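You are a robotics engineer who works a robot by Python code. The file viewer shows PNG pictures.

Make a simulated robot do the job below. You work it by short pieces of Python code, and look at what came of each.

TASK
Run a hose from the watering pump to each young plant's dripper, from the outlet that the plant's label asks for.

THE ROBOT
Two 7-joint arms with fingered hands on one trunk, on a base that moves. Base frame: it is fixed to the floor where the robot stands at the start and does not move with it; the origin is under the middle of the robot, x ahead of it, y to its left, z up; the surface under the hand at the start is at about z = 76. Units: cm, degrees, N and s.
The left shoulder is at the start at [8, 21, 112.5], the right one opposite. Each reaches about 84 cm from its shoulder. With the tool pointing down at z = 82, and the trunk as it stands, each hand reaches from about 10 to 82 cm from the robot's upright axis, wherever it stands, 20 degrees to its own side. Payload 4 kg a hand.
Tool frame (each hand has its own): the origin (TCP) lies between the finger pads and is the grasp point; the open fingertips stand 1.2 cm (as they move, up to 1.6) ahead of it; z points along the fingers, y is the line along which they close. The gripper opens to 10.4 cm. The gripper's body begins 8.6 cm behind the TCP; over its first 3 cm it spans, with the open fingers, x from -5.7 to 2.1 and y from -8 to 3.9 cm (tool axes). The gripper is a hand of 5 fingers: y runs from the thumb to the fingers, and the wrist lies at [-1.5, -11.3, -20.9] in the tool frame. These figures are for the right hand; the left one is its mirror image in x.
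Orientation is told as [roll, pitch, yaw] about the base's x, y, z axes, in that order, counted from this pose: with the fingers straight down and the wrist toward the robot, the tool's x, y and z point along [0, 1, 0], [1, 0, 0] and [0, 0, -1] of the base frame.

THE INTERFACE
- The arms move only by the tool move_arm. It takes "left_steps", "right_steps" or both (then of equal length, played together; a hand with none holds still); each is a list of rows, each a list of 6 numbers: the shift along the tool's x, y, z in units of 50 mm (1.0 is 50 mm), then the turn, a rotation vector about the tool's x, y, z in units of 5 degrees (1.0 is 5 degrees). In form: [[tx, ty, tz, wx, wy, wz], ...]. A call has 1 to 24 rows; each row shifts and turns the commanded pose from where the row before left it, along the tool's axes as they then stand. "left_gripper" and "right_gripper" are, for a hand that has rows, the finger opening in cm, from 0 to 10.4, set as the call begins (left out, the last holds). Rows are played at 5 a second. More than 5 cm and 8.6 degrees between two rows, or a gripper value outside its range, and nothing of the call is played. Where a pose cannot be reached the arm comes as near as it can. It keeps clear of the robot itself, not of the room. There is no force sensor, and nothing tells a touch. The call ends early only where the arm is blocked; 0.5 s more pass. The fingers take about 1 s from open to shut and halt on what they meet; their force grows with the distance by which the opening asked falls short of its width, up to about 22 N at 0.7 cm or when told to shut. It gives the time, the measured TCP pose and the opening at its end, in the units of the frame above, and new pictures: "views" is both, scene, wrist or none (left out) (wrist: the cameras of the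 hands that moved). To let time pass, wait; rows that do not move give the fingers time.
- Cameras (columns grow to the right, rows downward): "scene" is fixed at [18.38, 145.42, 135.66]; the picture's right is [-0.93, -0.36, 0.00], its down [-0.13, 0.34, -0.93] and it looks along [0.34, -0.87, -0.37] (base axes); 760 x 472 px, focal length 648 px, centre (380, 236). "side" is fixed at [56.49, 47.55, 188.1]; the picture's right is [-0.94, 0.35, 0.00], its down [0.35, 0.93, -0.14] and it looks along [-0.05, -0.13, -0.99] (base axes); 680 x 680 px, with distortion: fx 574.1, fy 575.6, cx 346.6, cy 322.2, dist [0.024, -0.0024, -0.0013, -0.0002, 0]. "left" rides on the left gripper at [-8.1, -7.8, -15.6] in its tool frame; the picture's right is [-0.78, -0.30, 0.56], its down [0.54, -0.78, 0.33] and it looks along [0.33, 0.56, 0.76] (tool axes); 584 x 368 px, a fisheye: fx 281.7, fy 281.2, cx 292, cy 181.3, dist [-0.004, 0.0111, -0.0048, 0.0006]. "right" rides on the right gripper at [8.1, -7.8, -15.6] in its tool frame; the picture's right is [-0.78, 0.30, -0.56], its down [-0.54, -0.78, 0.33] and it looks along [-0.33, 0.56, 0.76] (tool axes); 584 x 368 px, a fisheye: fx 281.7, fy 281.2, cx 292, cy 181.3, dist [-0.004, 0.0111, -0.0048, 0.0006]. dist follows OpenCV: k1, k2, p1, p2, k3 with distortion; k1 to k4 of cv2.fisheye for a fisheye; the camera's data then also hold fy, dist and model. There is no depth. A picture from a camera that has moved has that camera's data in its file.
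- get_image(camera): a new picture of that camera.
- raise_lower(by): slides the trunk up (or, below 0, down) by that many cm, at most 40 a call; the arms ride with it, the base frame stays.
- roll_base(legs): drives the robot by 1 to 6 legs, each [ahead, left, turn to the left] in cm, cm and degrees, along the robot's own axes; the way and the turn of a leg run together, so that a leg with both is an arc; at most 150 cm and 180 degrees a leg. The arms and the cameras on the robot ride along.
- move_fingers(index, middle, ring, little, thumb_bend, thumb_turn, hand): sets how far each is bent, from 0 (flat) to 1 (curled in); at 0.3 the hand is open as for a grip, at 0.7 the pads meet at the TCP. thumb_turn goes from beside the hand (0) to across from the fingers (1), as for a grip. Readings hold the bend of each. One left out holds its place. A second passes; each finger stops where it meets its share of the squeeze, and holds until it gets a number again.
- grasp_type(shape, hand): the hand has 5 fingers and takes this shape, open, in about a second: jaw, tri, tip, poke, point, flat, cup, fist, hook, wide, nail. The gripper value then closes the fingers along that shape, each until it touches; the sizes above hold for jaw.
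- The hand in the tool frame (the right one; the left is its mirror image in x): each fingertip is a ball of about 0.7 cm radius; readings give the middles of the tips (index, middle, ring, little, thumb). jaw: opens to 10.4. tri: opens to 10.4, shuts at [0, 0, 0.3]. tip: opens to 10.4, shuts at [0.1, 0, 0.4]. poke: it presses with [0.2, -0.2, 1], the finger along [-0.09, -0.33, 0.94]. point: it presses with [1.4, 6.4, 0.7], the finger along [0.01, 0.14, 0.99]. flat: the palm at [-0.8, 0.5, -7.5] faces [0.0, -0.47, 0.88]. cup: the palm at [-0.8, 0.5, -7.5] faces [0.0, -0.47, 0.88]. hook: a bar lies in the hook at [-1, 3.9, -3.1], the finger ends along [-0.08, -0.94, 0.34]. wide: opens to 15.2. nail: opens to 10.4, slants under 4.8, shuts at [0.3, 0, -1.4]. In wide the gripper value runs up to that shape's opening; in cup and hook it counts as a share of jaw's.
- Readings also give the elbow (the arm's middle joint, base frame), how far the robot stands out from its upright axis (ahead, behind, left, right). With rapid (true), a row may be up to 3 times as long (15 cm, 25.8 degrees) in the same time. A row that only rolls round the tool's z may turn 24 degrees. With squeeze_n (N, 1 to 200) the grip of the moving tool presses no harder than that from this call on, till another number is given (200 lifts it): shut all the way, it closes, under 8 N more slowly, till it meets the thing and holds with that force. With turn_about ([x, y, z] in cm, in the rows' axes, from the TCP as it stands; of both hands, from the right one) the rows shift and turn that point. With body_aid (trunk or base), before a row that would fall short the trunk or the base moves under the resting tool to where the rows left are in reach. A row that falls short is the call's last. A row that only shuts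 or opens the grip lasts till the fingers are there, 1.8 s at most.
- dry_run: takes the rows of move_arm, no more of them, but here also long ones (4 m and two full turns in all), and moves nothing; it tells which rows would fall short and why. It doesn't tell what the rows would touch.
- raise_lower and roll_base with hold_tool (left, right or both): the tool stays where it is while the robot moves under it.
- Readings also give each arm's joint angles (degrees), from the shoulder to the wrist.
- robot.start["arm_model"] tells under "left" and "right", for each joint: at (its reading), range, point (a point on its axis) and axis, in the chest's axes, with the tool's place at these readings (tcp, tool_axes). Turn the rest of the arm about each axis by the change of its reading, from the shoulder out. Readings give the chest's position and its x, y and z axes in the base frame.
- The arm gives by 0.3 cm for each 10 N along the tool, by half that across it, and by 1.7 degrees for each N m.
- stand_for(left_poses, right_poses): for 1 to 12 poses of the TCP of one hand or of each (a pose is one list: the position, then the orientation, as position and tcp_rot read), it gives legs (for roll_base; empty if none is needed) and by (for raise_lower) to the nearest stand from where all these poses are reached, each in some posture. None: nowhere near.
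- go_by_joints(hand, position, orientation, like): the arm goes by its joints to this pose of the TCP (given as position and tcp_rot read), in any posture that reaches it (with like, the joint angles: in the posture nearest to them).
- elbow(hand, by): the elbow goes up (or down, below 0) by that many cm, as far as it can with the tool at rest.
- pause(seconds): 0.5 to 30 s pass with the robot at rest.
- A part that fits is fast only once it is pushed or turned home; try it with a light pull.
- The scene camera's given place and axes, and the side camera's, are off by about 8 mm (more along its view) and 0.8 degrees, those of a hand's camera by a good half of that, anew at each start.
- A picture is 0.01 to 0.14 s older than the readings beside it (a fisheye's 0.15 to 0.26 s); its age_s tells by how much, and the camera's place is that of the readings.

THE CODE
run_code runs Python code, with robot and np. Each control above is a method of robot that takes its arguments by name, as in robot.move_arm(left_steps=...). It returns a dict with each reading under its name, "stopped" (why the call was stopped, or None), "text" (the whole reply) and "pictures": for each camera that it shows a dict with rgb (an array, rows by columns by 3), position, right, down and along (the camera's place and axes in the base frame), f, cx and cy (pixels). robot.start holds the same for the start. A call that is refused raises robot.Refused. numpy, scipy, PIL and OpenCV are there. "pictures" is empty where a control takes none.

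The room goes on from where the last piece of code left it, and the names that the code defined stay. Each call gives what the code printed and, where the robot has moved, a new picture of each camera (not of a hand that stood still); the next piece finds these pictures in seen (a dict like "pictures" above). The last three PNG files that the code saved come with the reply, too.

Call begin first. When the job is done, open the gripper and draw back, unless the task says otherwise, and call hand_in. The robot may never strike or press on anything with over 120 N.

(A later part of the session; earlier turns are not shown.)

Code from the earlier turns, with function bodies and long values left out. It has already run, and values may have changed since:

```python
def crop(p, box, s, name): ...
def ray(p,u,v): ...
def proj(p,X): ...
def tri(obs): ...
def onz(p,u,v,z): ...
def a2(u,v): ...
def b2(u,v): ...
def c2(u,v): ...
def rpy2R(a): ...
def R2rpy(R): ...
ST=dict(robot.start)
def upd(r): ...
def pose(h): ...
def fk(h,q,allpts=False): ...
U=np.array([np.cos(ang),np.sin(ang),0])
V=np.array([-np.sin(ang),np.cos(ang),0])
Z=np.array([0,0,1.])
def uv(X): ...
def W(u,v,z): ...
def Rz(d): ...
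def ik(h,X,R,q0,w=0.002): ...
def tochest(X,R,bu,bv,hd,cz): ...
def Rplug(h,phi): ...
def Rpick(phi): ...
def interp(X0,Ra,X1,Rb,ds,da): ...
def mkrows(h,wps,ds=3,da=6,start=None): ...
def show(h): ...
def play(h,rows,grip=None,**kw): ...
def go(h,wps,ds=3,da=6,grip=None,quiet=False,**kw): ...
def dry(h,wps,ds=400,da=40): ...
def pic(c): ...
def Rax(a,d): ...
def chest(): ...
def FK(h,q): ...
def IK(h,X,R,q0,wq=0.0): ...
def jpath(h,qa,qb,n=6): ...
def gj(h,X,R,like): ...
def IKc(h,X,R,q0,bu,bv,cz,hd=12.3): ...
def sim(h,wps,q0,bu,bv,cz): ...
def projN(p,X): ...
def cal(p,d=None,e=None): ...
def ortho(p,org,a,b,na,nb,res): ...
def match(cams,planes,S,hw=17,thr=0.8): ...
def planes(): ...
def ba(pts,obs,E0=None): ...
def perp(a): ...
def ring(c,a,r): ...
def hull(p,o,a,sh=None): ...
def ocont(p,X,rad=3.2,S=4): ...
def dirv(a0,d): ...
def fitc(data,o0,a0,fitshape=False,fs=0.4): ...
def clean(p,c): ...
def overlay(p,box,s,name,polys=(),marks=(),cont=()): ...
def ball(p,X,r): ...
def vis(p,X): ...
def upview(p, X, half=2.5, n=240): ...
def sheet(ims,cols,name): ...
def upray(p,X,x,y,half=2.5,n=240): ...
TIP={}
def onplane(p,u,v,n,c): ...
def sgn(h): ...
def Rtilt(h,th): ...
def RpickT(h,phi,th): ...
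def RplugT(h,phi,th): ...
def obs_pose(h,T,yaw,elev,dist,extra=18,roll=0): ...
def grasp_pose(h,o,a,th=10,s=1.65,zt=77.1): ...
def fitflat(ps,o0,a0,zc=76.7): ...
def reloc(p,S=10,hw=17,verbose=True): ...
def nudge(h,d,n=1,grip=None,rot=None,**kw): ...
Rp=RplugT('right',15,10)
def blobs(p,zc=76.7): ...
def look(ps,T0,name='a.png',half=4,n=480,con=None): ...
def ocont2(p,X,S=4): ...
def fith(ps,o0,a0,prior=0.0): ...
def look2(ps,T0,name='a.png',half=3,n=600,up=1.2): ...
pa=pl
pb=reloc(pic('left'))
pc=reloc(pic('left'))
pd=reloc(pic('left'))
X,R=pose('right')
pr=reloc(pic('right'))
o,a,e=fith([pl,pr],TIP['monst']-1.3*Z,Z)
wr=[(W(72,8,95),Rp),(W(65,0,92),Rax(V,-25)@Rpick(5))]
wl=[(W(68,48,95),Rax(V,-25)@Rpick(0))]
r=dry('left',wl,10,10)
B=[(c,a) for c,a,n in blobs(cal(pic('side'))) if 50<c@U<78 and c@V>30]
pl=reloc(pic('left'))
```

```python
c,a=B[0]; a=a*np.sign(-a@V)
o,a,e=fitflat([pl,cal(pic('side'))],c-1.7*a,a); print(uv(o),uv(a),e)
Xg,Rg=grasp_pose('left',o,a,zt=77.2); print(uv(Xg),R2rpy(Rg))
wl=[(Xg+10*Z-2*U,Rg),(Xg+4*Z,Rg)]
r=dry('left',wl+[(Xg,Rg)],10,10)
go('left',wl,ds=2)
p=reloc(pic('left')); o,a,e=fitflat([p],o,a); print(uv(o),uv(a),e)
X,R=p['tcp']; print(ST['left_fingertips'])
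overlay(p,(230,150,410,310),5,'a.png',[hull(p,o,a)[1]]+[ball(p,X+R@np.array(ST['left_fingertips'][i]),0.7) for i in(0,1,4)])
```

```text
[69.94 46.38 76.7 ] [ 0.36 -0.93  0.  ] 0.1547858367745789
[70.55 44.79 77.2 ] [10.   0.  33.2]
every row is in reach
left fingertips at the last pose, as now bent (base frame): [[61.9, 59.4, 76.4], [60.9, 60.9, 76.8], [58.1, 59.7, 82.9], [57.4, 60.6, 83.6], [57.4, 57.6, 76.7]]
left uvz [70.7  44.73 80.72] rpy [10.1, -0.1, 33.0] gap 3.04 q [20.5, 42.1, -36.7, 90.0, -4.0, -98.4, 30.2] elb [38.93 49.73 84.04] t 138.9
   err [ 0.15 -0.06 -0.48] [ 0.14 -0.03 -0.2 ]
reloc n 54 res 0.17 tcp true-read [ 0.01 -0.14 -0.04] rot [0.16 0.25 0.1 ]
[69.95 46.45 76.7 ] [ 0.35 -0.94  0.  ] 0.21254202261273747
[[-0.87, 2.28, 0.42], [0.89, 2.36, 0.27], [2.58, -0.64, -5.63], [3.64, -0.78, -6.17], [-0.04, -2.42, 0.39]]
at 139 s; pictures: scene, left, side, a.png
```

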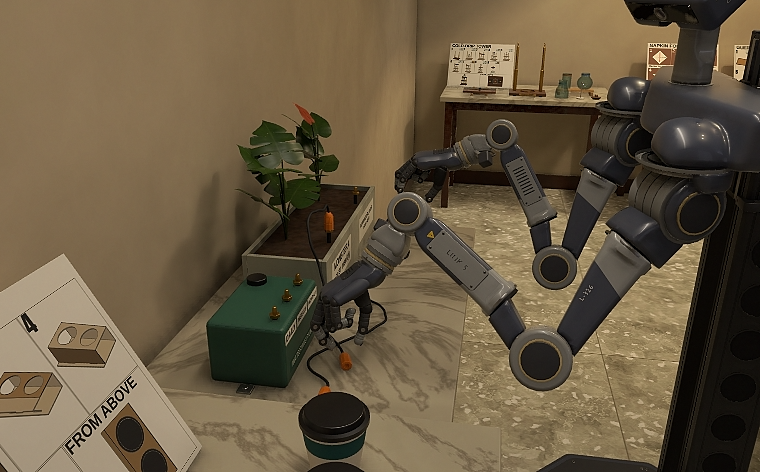

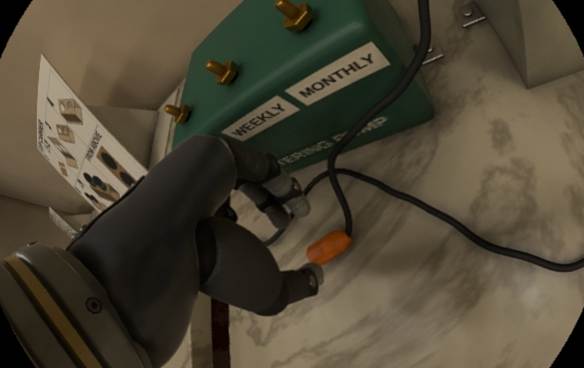

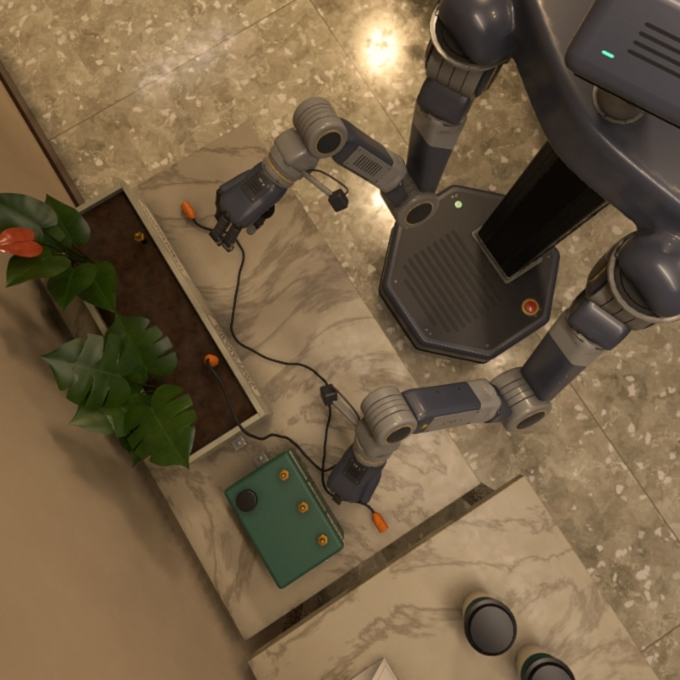

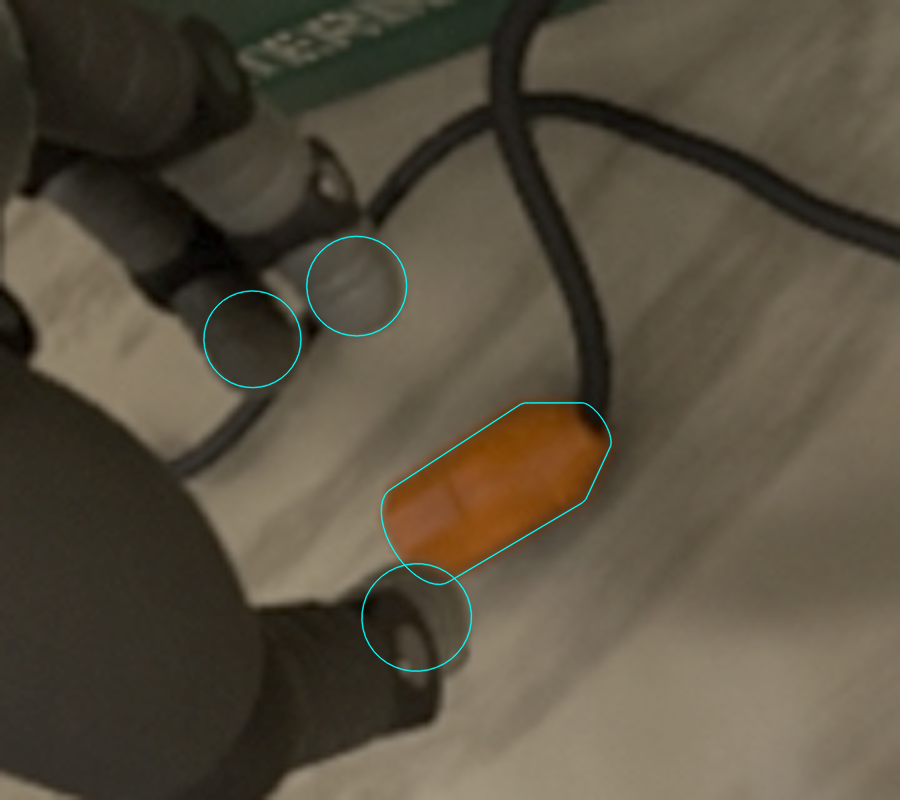

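```python
Xg,Rg=grasp_pose('left',o,a,s=1.72,zt=77.2)
Xg=Xg+0.08*V
go('left',[(Xg+1.2*Z,Rg)],ds=1)
go('left',[(Xg,Rg)],ds=0.4)
p=reloc(pic('left')); X,R=p['tcp']
print([uv(X+R@np.array(ST['left_fingertips'][i])) for i in(0,1,4)])
print('connector in tool',R.T@(o+1.72*a-X),R.T@a)
overlay(p,(230,150,410,310),5,'a.png',[hull(p,o,a)[1]]+[ball(p,X+R@np.array(ST['left_fingertips'][i]),0.7) for i in(0,1,4)])
```

```text
left uvz [70.52 44.93 78.56] rpy [10.1, 0.0, 32.5] gap 3.04 q [21.5, 38.9, -37.4, 89.5, -5.1, -94.7, 30.1] elb [37.49 49.63 83.17] t 139.8
   err [-0.04  0.07  0.16] [ 0.08  0.05 -0.01]
left uvz [70.44 44.84 77.36] rpy [10.0, -0.3, 32.5] gap 3.09 q [21.6, 37.5, -37.8, 88.8, -6.0, -92.7, 30.6] elb [36.81 49.47 82.78] t 141.0
   err [-0.12 -0.02  0.16] [ 0.16 -0.25 -0.01]
reloc n 47 res 0.24 tcp true-read [ 0.16 -0.11 -0.08] rot [ 0.03 -0.04 -0.16]
[array([73.01, 44.78, 76.73]), array([72.5 , 46.41, 77.18]), array([68.32, 43.94, 76.87])]
connector in tool [ 0.01 -0.02  0.59] [-0.98  0.   -0.17]
at 141 s; pictures: scene, left, side, a.png
```

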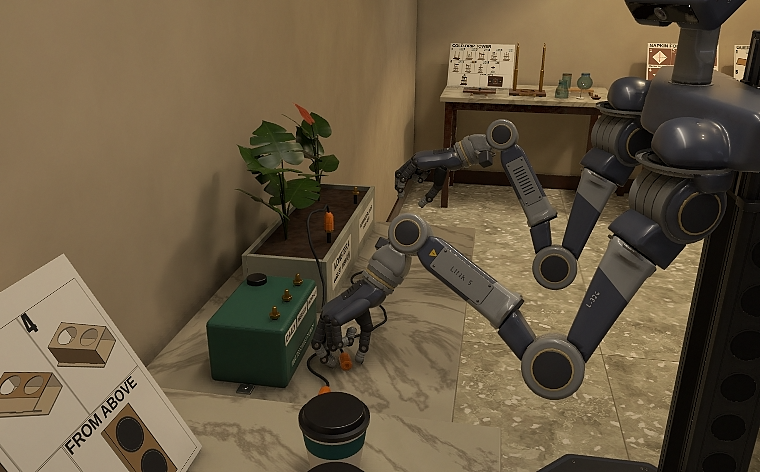

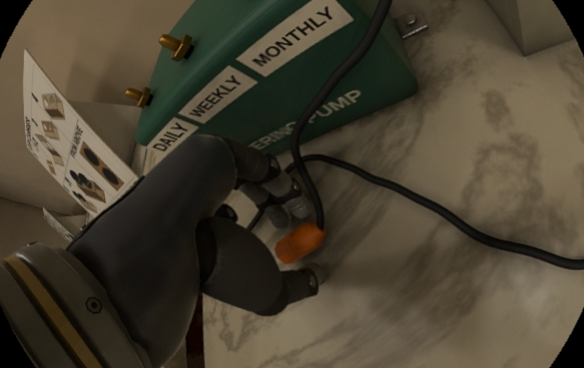

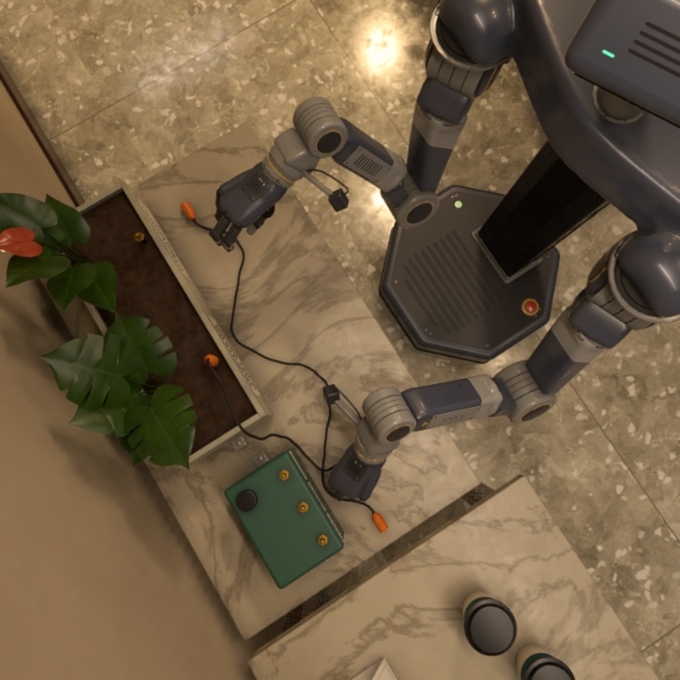

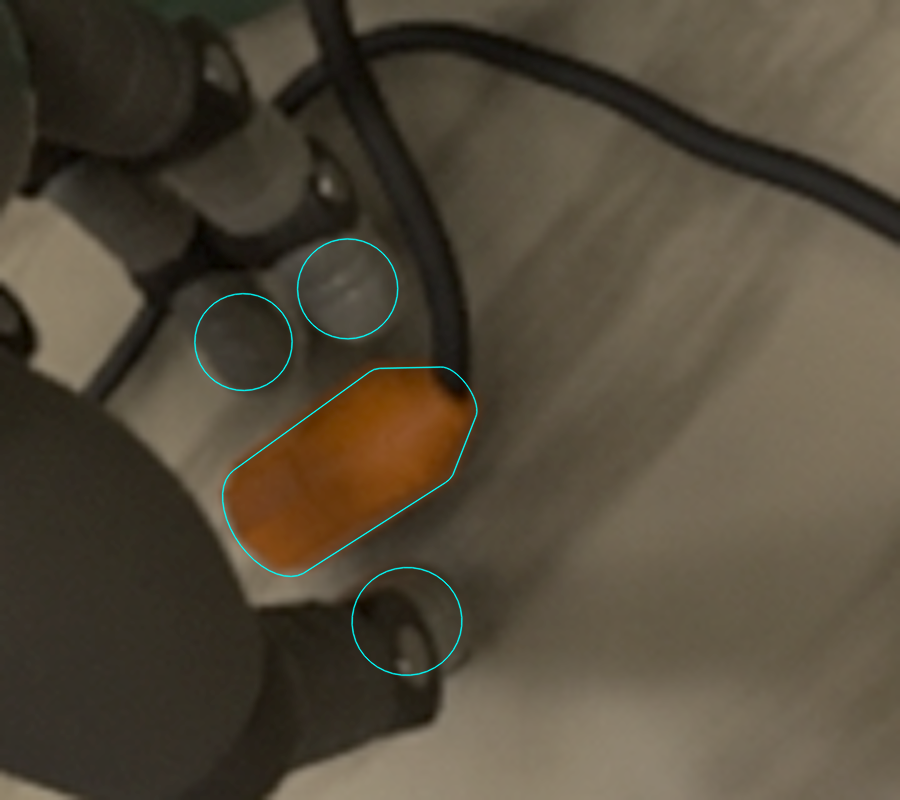

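```python
nudge('left',[0,0,0],grip=0.0,squeeze_n=22)
print(ST['left_fingertips'])
p1=cal(pic('left'))
nudge('left',4*Z-1*U,5)
upd(robot.pause(seconds=1))
print(ST['left_fingertips'],ST['left_finger_gap'])
p2=cal(pic('left'))
sheet([overlay(p,(240,160,360,310),5,None) for p in(p1,p2)],2,'a.png')
Xl,Rl=pose('left')
Rq=RplugT('left',-3,10)
wl=[(W(67,44,86),Rl),(W(72.5,43,94),Rq)]
r=dry('left',wl+[(W(80.6,44.2,93),Rq),(W(80.6,44.2,89),Rq)],10,10)
sim('left',[pose('left')]+wl+[(W(80.6,44.2,89),Rq)],ST['left_joint angles'],13.7,20.9,107.7)
```

```text
left uvz [70.46 44.86 77.38] rpy [10.1, -0.4, 32.5] gap 1.29 q [21.5, 37.5, -37.8, 88.8, -6.0, -92.7, 30.7] elb [36.81 49.47 82.78] t 142.5
[[-0.9, 1.41, 0.37], [0.9, 1.22, 0.31], [2.58, -0.67, -5.98], [3.61, -0.73, -6.57], [0.02, -1.42, 0.28]]
left uvz [69.7  44.76 81.33] rpy [10.1, -0.2, 32.4] gap 1.24 q [21.6, 41.4, -37.4, 92.9, -3.6, -100.0, 29.5] elb [38.4  50.06 83.83] t 143.9
[[-0.9, 1.41, 0.37], [0.81, 1.31, 0.31], [2.5, -0.48, -6.55], [3.72, -0.58, -7.01], [0.02, -1.42, 0.28]] 1.24
every row is in reach
left fingertips at the last pose, as now bent (base frame): [[69.7, 61.8, 89.8], [69.3, 61.6, 88.2], [62.7, 58.7, 87.7], [62.0, 58.5, 86.6], [69.9, 59.0, 88.9]]
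    [ 22.  41. -37.  92.  -3. -99.  29.] [38. 50. 84.]
    [  21.   45.  -36.   99.   -2. -110.   29.] 0.0 [40. 50. 85.]
    [  8.  19. -30. 106. -56. -70. 136.] 0.0 [29. 44. 79.]
    [  9.  27. -29.  84. -57. -61. 149.] 0.0 [33. 45. 80.]
at 145 s; pictures: scene, left, side, a.png
```

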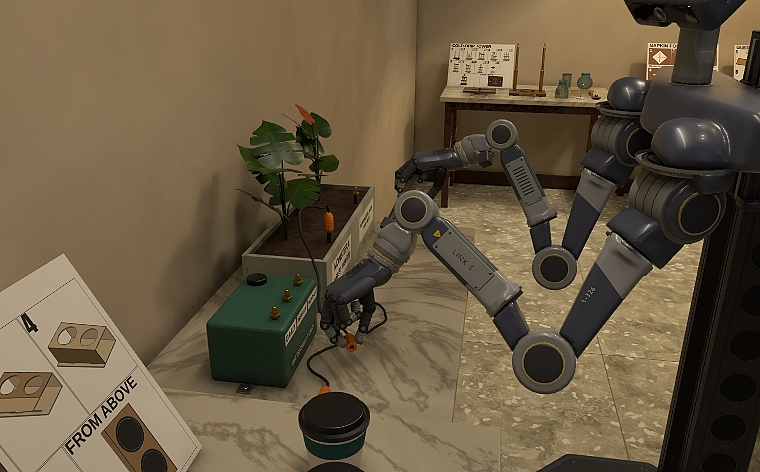

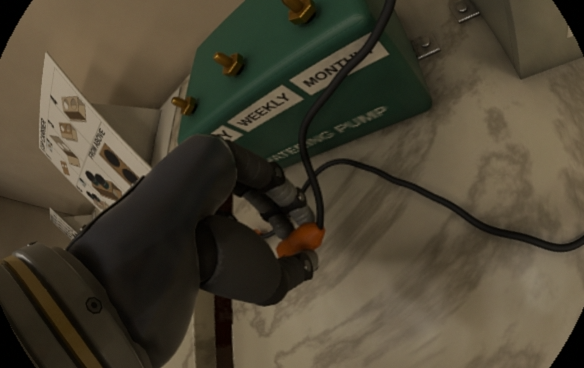

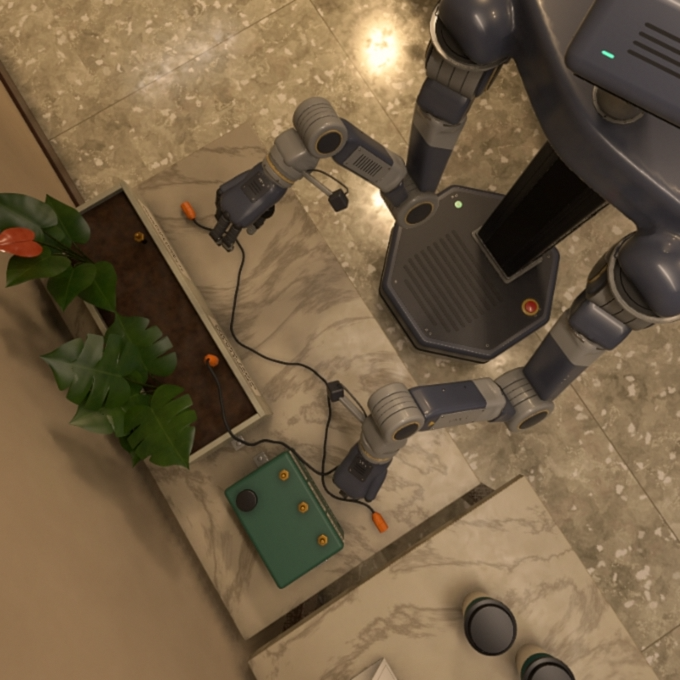

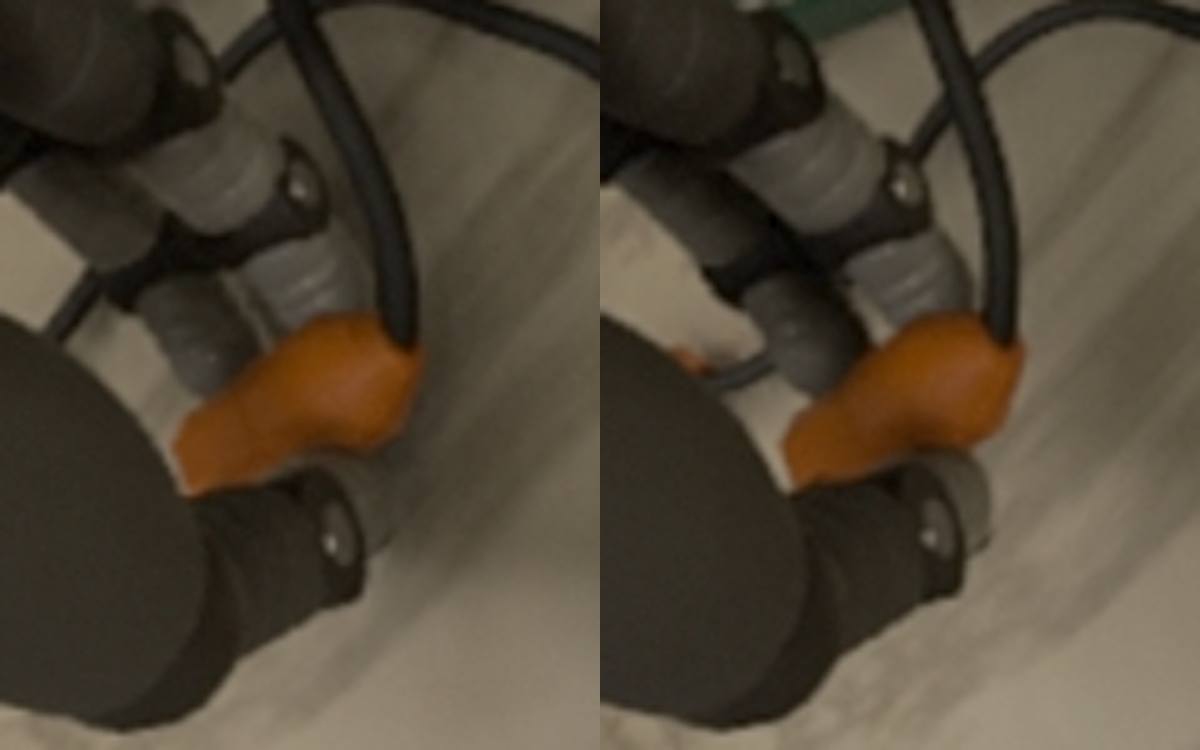

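```python
go('left',[(W(68,44,85),Rl),(W(72.5,43,94),Rq)],ds=1.5,da=4)
go('left',[(TIP['weekly']+3.6*Z-0.35*Rq[:,2],Rq)],ds=1)
ps=cal(pic('scene'))
Xo,Ro=obs_pose('right',TIP['weekly']+0.5*Z,52,8,33); print(uv(Xo))
wr=[(Xo,Ro)]
r=dry('right',wr,10,10)
sim('right',[pose('right')]+wr,ST['right_joint angles'],13.7,20.9,107.7)
```

```text
left uvz [72.45 42.85 94.12] rpy [-79.9, -0.2, 99.2] gap 1.15 q [6.9, 19.0, -29.3, 106.2, -56.0, -70.9, 135.4] elb [29.58 43.9  78.9 ] t 151.9
   err [-0.05 -0.15  0.12] [ 0.18  0.13 -0.1 ]
left uvz [80.25 44.4  92.58] rpy [-79.8, 0.1, 99.6] gap 1.17 q [8.0, 29.6, -27.8, 88.9, -52.6, -65.0, 141.8] elb [34.48 44.85 80.54] t 154.1
   err [ 0.02  0.21 -0.06] [-0.13  0.18  0.3 ]
[77.58 27.18 94.24]
every row is in reach
right fingertips at the last pose, as now bent (base frame): [[69.7, 44.9, 96.4], [71.1, 44.1, 96.3], [69.8, 37.3, 96.1], [70.5, 36.3, 96.3], [69.5, 42.5, 91.8]]
    [-27.  30.  37. 123.   1. -88. -23.] [33.  7. 81.]
    [-30.  38.  32.  73.  72. -53. -78.] 0.0 [36.  9. 83.]
at 154 s; pictures: scene, left, side
```

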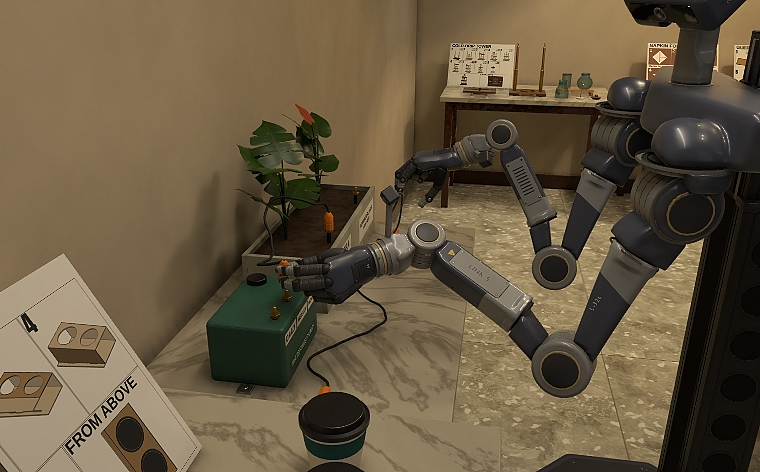

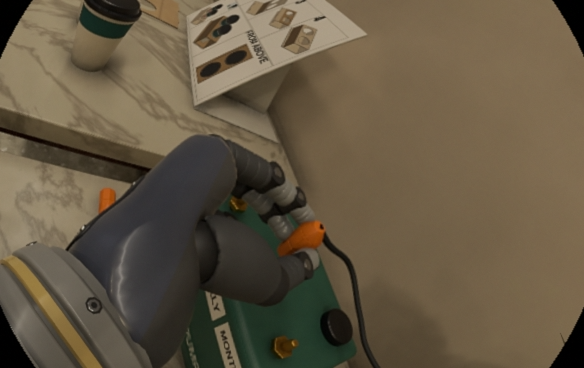

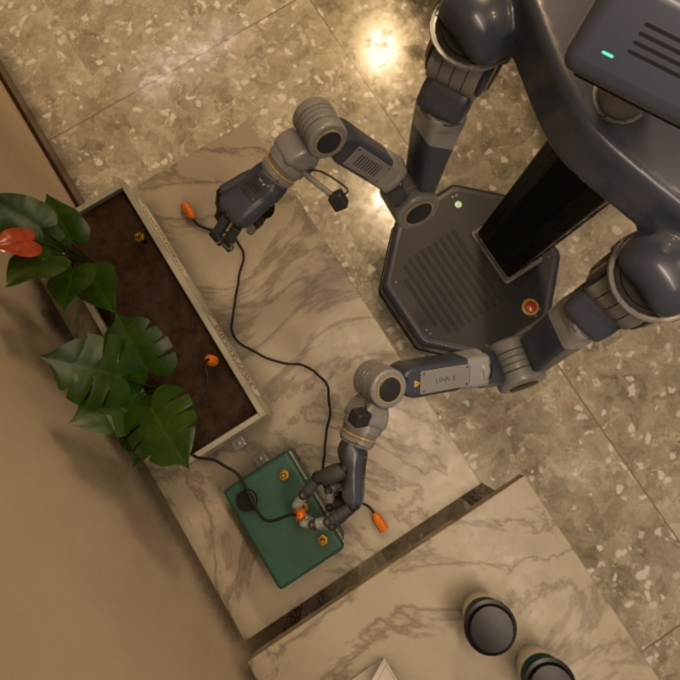

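```python
Xo,Ro=obs_pose('right',TIP['weekly']+0.5*Z,49,8,33); print(uv(Xo))
go('right',[(Xo,Ro)],grip=2.0)
pr=reloc(pic('right')); pl=reloc(pic('left')); ps=cal(pic('scene')); pt=cal(pic('side'))
look2([pr,pl,ps,pt],TIP['weekly'],half=4,n=600,up=1.8)
```

```text
[76.69 27.36 94.24]
right uvz [76.68 27.38 94.43] rpy [-0.2, -64.2, 61.5] gap 2.1 q [-32.3, 34.7, 31.2, 79.3, 70.1, -48.1, -74.7] elb [34.31  9.44 81.84] t 156.9
   err [-0.01  0.02  0.19] [ 0.13 -0.17  0.02]
reloc n 106 res 0.13 tcp true-read [ 0.12  0.24 -0.02] rot [-0.06 -0.48 -0.03]
reloc n 9 res 0.06 tcp true-read [-0.02  0.01 -0.07] rot [-0.29  0.3  -0.52]
view dir [ 0.67  0.74 -0.08] right [ 0.74 -0.67  0.  ] px/cm 75.0
view dir [ 0.73  0.31 -0.61] right [ 0.39 -0.92  0.  ] px/cm 75.0
view dir [ 0.28 -0.86 -0.42] right [-0.95 -0.31  0.  ] px/cm 75.0
view dir [ 0.15  0.1  -0.98] right [ 0.54 -0.84  0.  ] px/cm 75.0
at 157 s; pictures: scene, right, side, a.png
```

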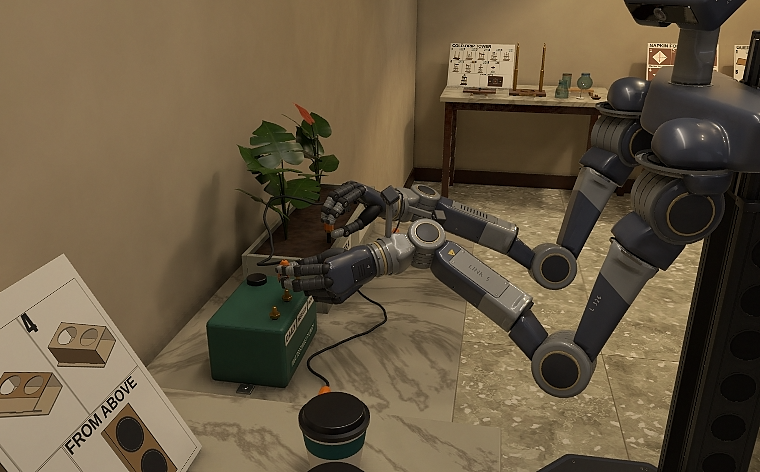

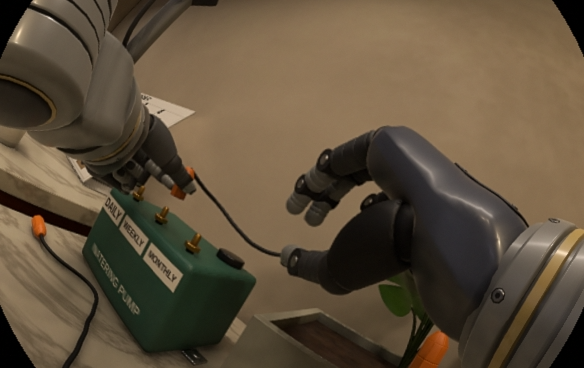

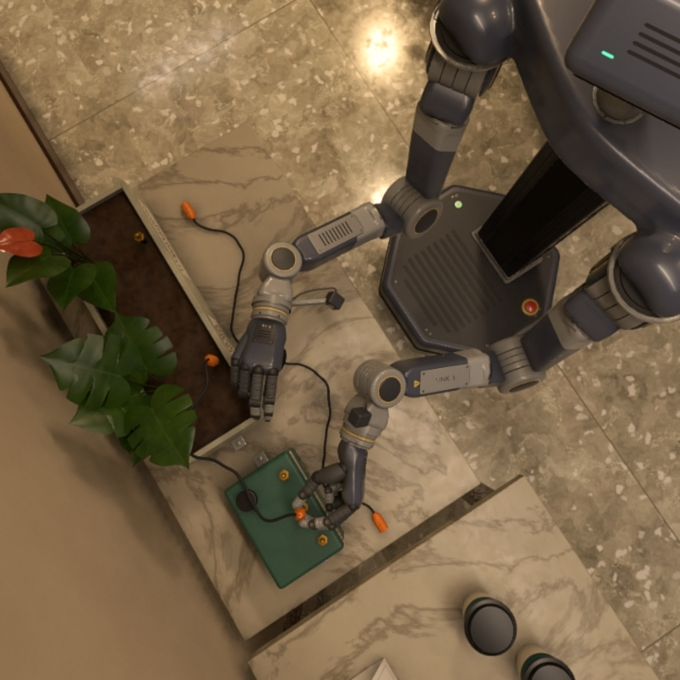

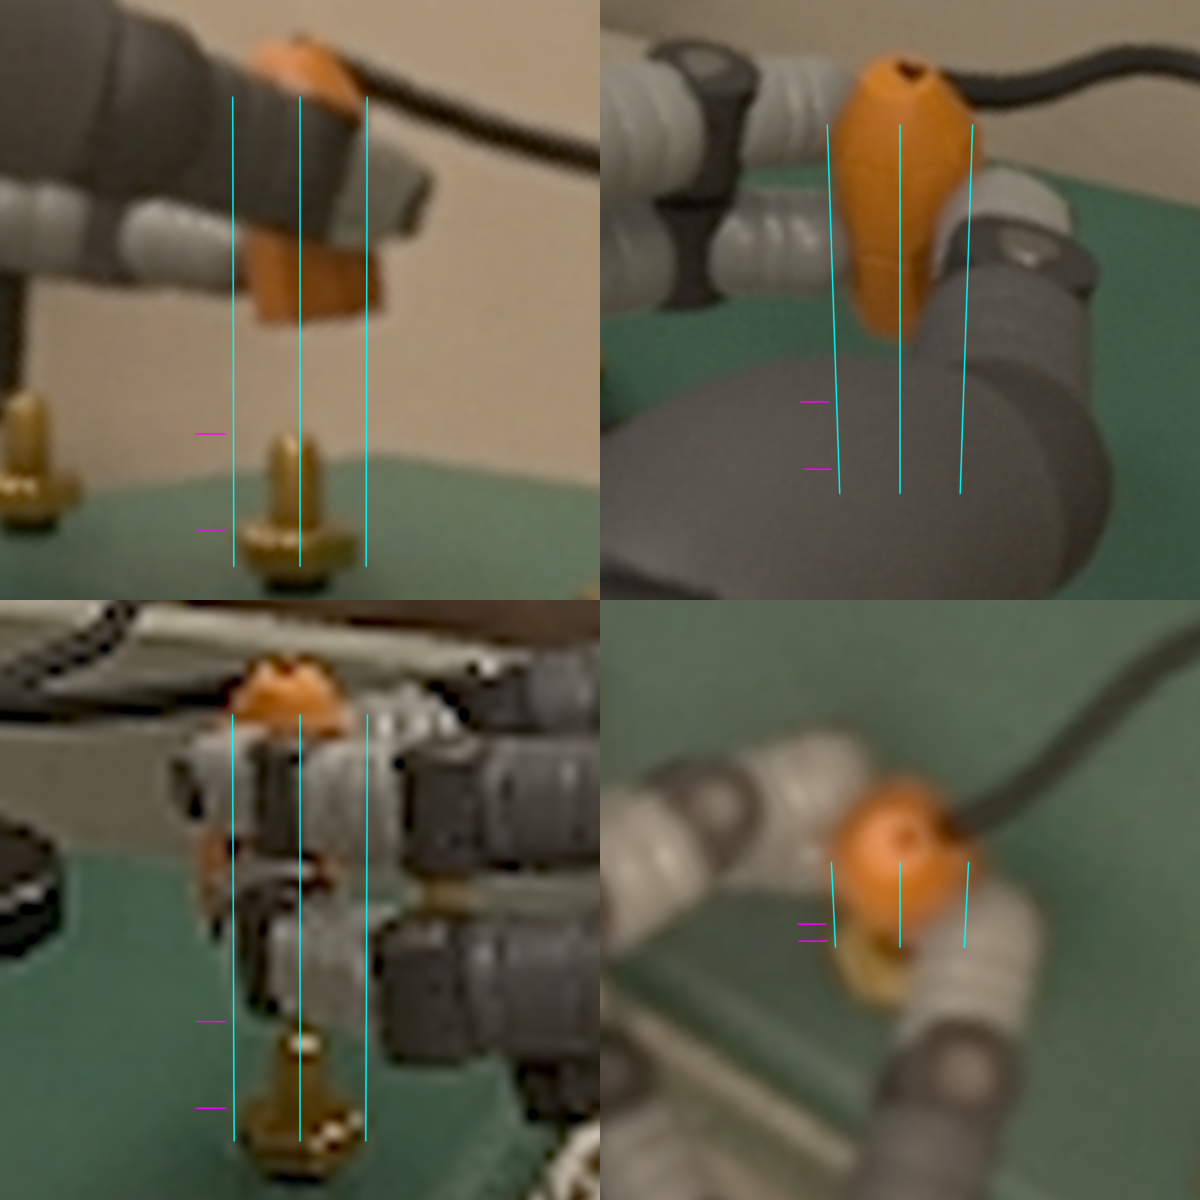

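```python
nudge('left',W(-0.28,-0.02,-1.1),4,rot=W(0,4.3,0))
upd(robot.pause(seconds=0.5)); show('left')
pr=reloc(pic('right')); pl=cal(pic('left')); ps=cal(pic('scene')); pt=cal(pic('side'))
look2([pr,pl,ps,pt],TIP['weekly'],half=3,n=600,up=1.2)
```

```text
left uvz [80.   44.38 91.45] rpy [-75.8, 0.7, 99.6] gap 1.17 q [7.5, 29.9, -27.1, 89.5, -49.3, -67.7, 137.5] elb [34.7  44.84 80.67] t 158.1
left uvz [80.   44.37 91.44] rpy [-75.8, 0.7, 99.6] gap 1.17 q [7.5, 29.9, -27.1, 89.5, -49.3, -67.7, 137.5] elb [34.7  44.84 80.67] t 158.6
reloc n 108 res 0.13 tcp true-read [0.03 0.26 0.06] rot [-0.09 -0.46 -0.08]
view dir [ 0.67  0.74 -0.1 ] right [ 0.74 -0.67  0.  ] px/cm 100.0
view dir [ 0.71  0.33 -0.63] right [ 0.42 -0.91  0.  ] px/cm 100.0
view dir [ 0.28 -0.86 -0.43] right [-0.95 -0.31  0.  ] px/cm 100.0
view dir [ 0.15  0.1  -0.98] right [ 0.54 -0.84  0.  ] px/cm 100.0
at 159 s; pictures: scene, left, side, a.png
```

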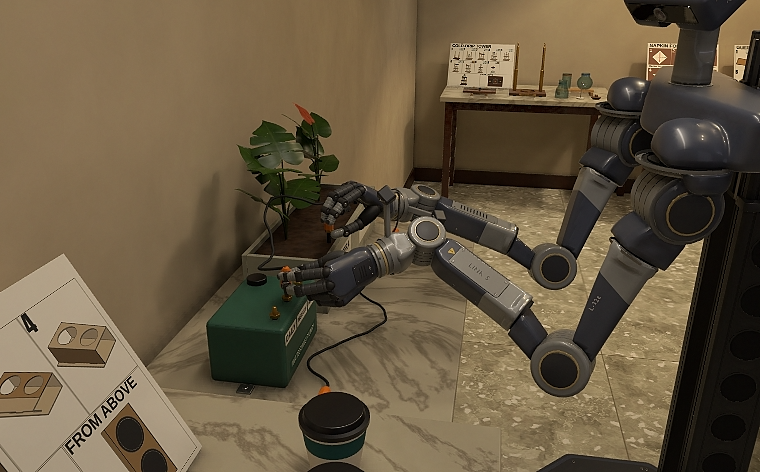

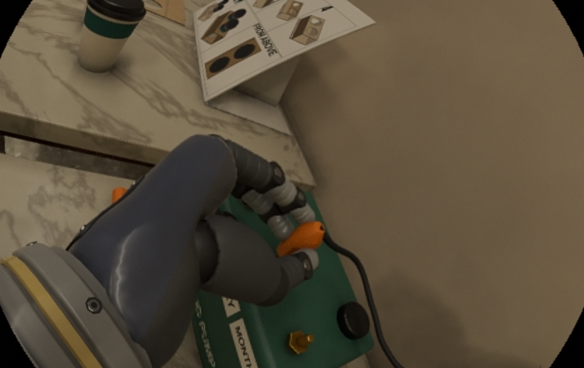

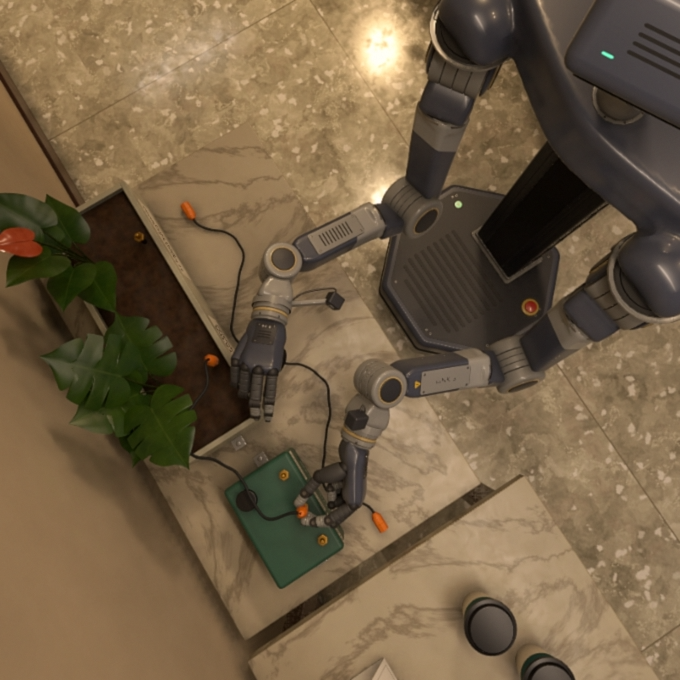

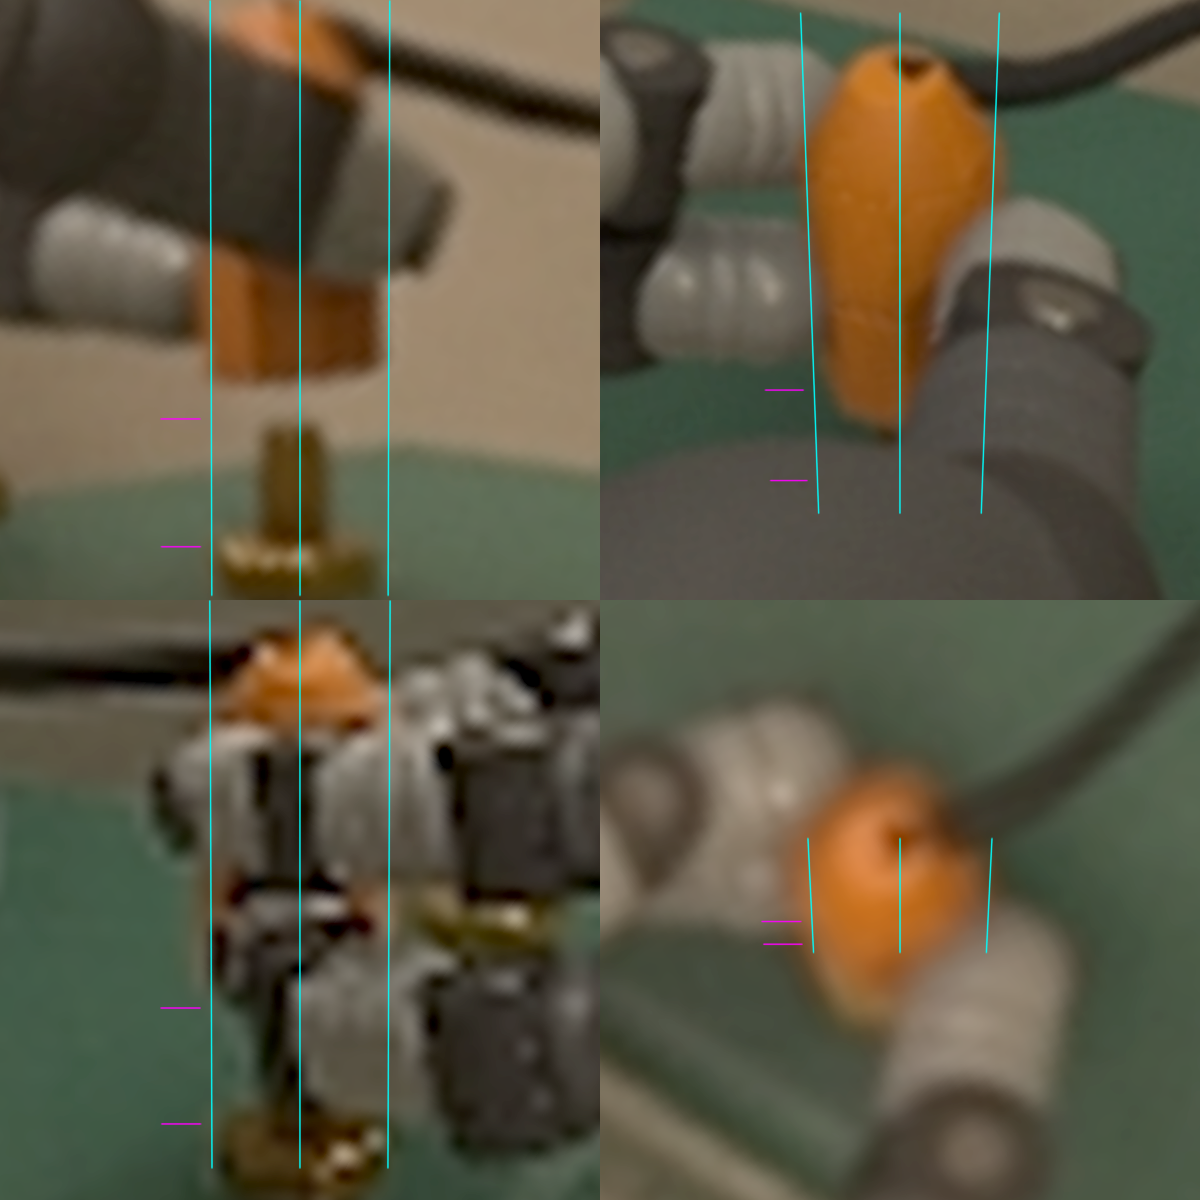

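```python
nudge('left',W(0,-0.03,-0.45),2)
nudge('left',W(0,0,-0.4),2)
nudge('left',W(0,0,-0.4),2)
pr=reloc(pic('right')); pl=cal(pic('left')); ps=cal(pic('scene')); pt=cal(pic('side'))
look2([pr,pl,ps,pt],TIP['weekly'],half=3,n=600,up=0.6)
```

```text
left uvz [79.85 44.31 90.92] rpy [-75.8, 0.7, 99.6] gap 1.17 q [7.5, 29.5, -27.2, 89.0, -49.8, -67.2, 138.2] elb [34.21 44.71 80.59] t 159.5
left uvz [79.86 44.25 90.62] rpy [-75.9, 0.6, 99.7] gap 1.17 q [7.5, 29.1, -27.3, 88.8, -50.3, -66.9, 138.8] elb [34.45 44.65 80.31] t 160.2
left uvz [79.98 44.32 90.34] rpy [-76.0, 0.5, 99.7] gap 1.18 q [7.5, 28.8, -27.3, 88.4, -50.7, -66.4, 139.4] elb [34.   44.61 80.12] t 160.9
reloc n 104 res 0.15 tcp true-read [0.03 0.25 0.08] rot [-0.08 -0.48 -0.07]
view dir [ 0.67  0.74 -0.12] right [ 0.74 -0.67  0.  ] px/cm 100.0
view dir [ 0.72  0.33 -0.61] right [ 0.42 -0.91  0.  ] px/cm 100.0
view dir [ 0.28 -0.86 -0.43] right [-0.95 -0.31  0.  ] px/cm 100.0
view dir [ 0.15  0.1  -0.98] right [ 0.54 -0.84  0.  ] px/cm 100.0
at 161 s; pictures: scene, left, side, a.png
```

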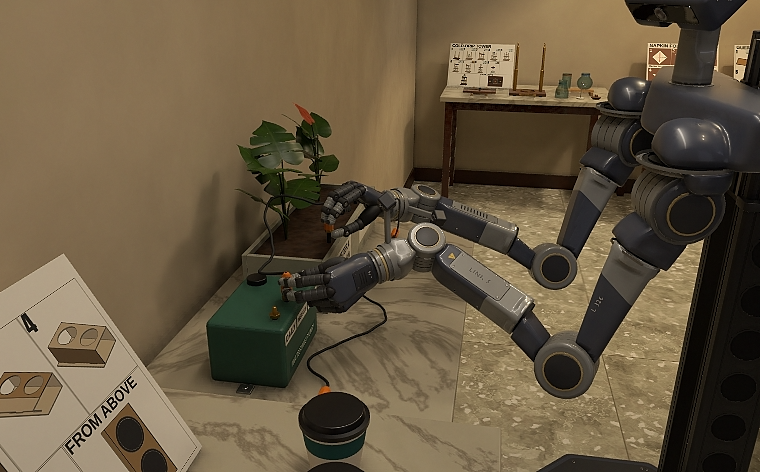

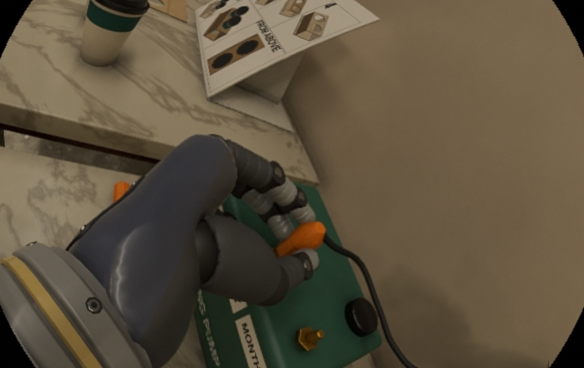

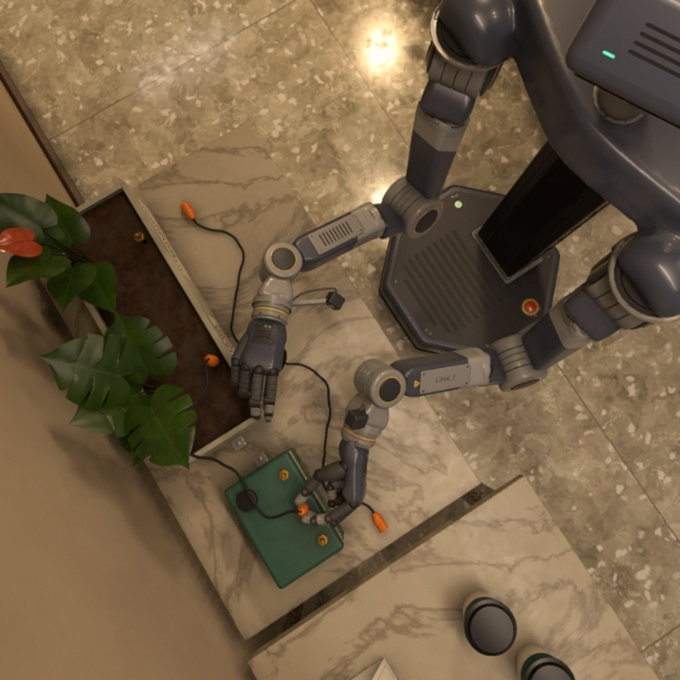

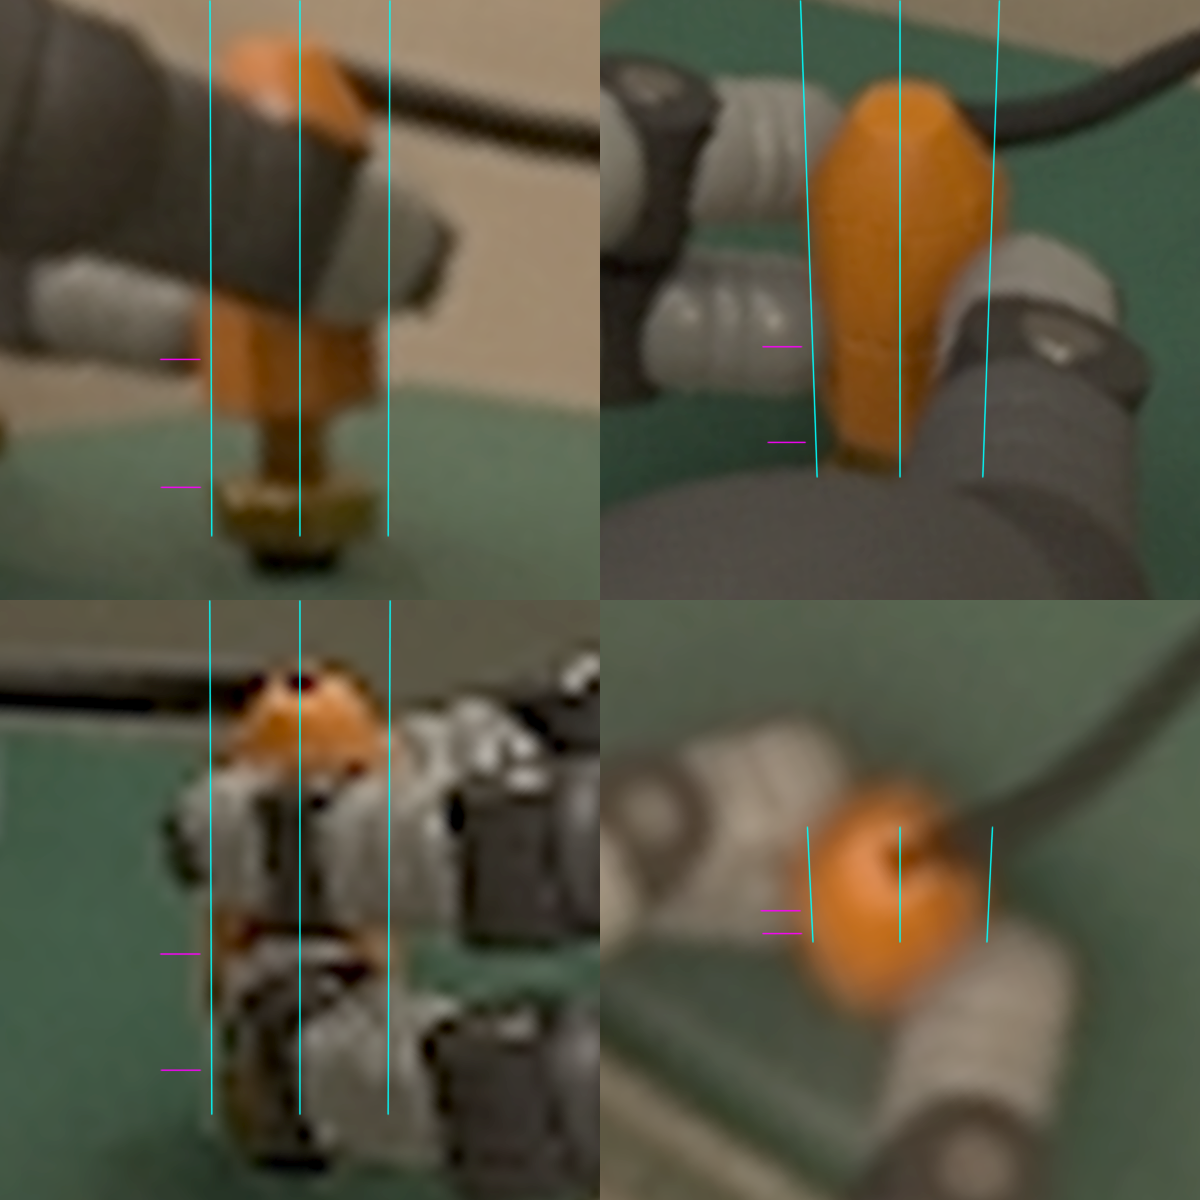

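```python
seq=[]
for d in(W(0.1,0,-0.4),W(0,0,-0.4),W(0,0,-0.35)):
    nudge('left',d,2); seq.append(reloc(pic('right'),verbose=False)); print(ST['left_fingertips'])
look2(seq+[cal(pic('left'))],TIP['weekly'],half=3,n=600,up=0.3)
```

```text
left uvz [79.94 44.2  90.34] rpy [-76.1, 0.5, 99.6] gap 1.18 q [7.6, 28.6, -27.3, 88.1, -51.0, -66.0, 139.9] elb [34.   44.61 80.12] t 161.5
[[-0.9, 1.41, 0.37], [0.93, 1.27, 0.25], [2.49, -0.39, -6.6], [3.68, -0.51, -7.01], [-0.02, -1.49, 0.32]]
left uvz [79.94 44.34 90.06] rpy [-76.5, 0.4, 99.7] gap 1.18 q [7.6, 28.3, -27.3, 87.8, -51.5, -65.5, 140.5] elb [34.09 44.73 80.22] t 162.1
[[-0.92, 1.44, 0.37], [0.93, 1.27, 0.25], [2.49, -0.39, -6.6], [3.68, -0.51, -7.01], [-0.08, -1.4, 0.31]]
left uvz [80.01 44.29 89.48] rpy [-76.5, 0.4, 99.7] gap 1.19 q [7.7, 28.0, -27.4, 87.4, -51.9, -65.1, 141.2] elb [33.28 44.43 80.05] t 162.9
[[-0.92, 1.44, 0.37], [0.93, 1.27, 0.25], [2.49, -0.39, -6.6], [3.68, -0.51, -7.01], [-0.08, -1.4, 0.31]]
view dir [ 0.67  0.73 -0.13] right [ 0.74 -0.67  0.  ] px/cm 100.0
view dir [ 0.67  0.73 -0.13] right [ 0.74 -0.67  0.  ] px/cm 100.0
view dir [ 0.67  0.73 -0.13] right [ 0.74 -0.67  0.  ] px/cm 100.0
view dir [ 0.74  0.34 -0.59] right [ 0.42 -0.91  0.  ] px/cm 100.0
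at 163 s; pictures: scene, left, side, a.png
```

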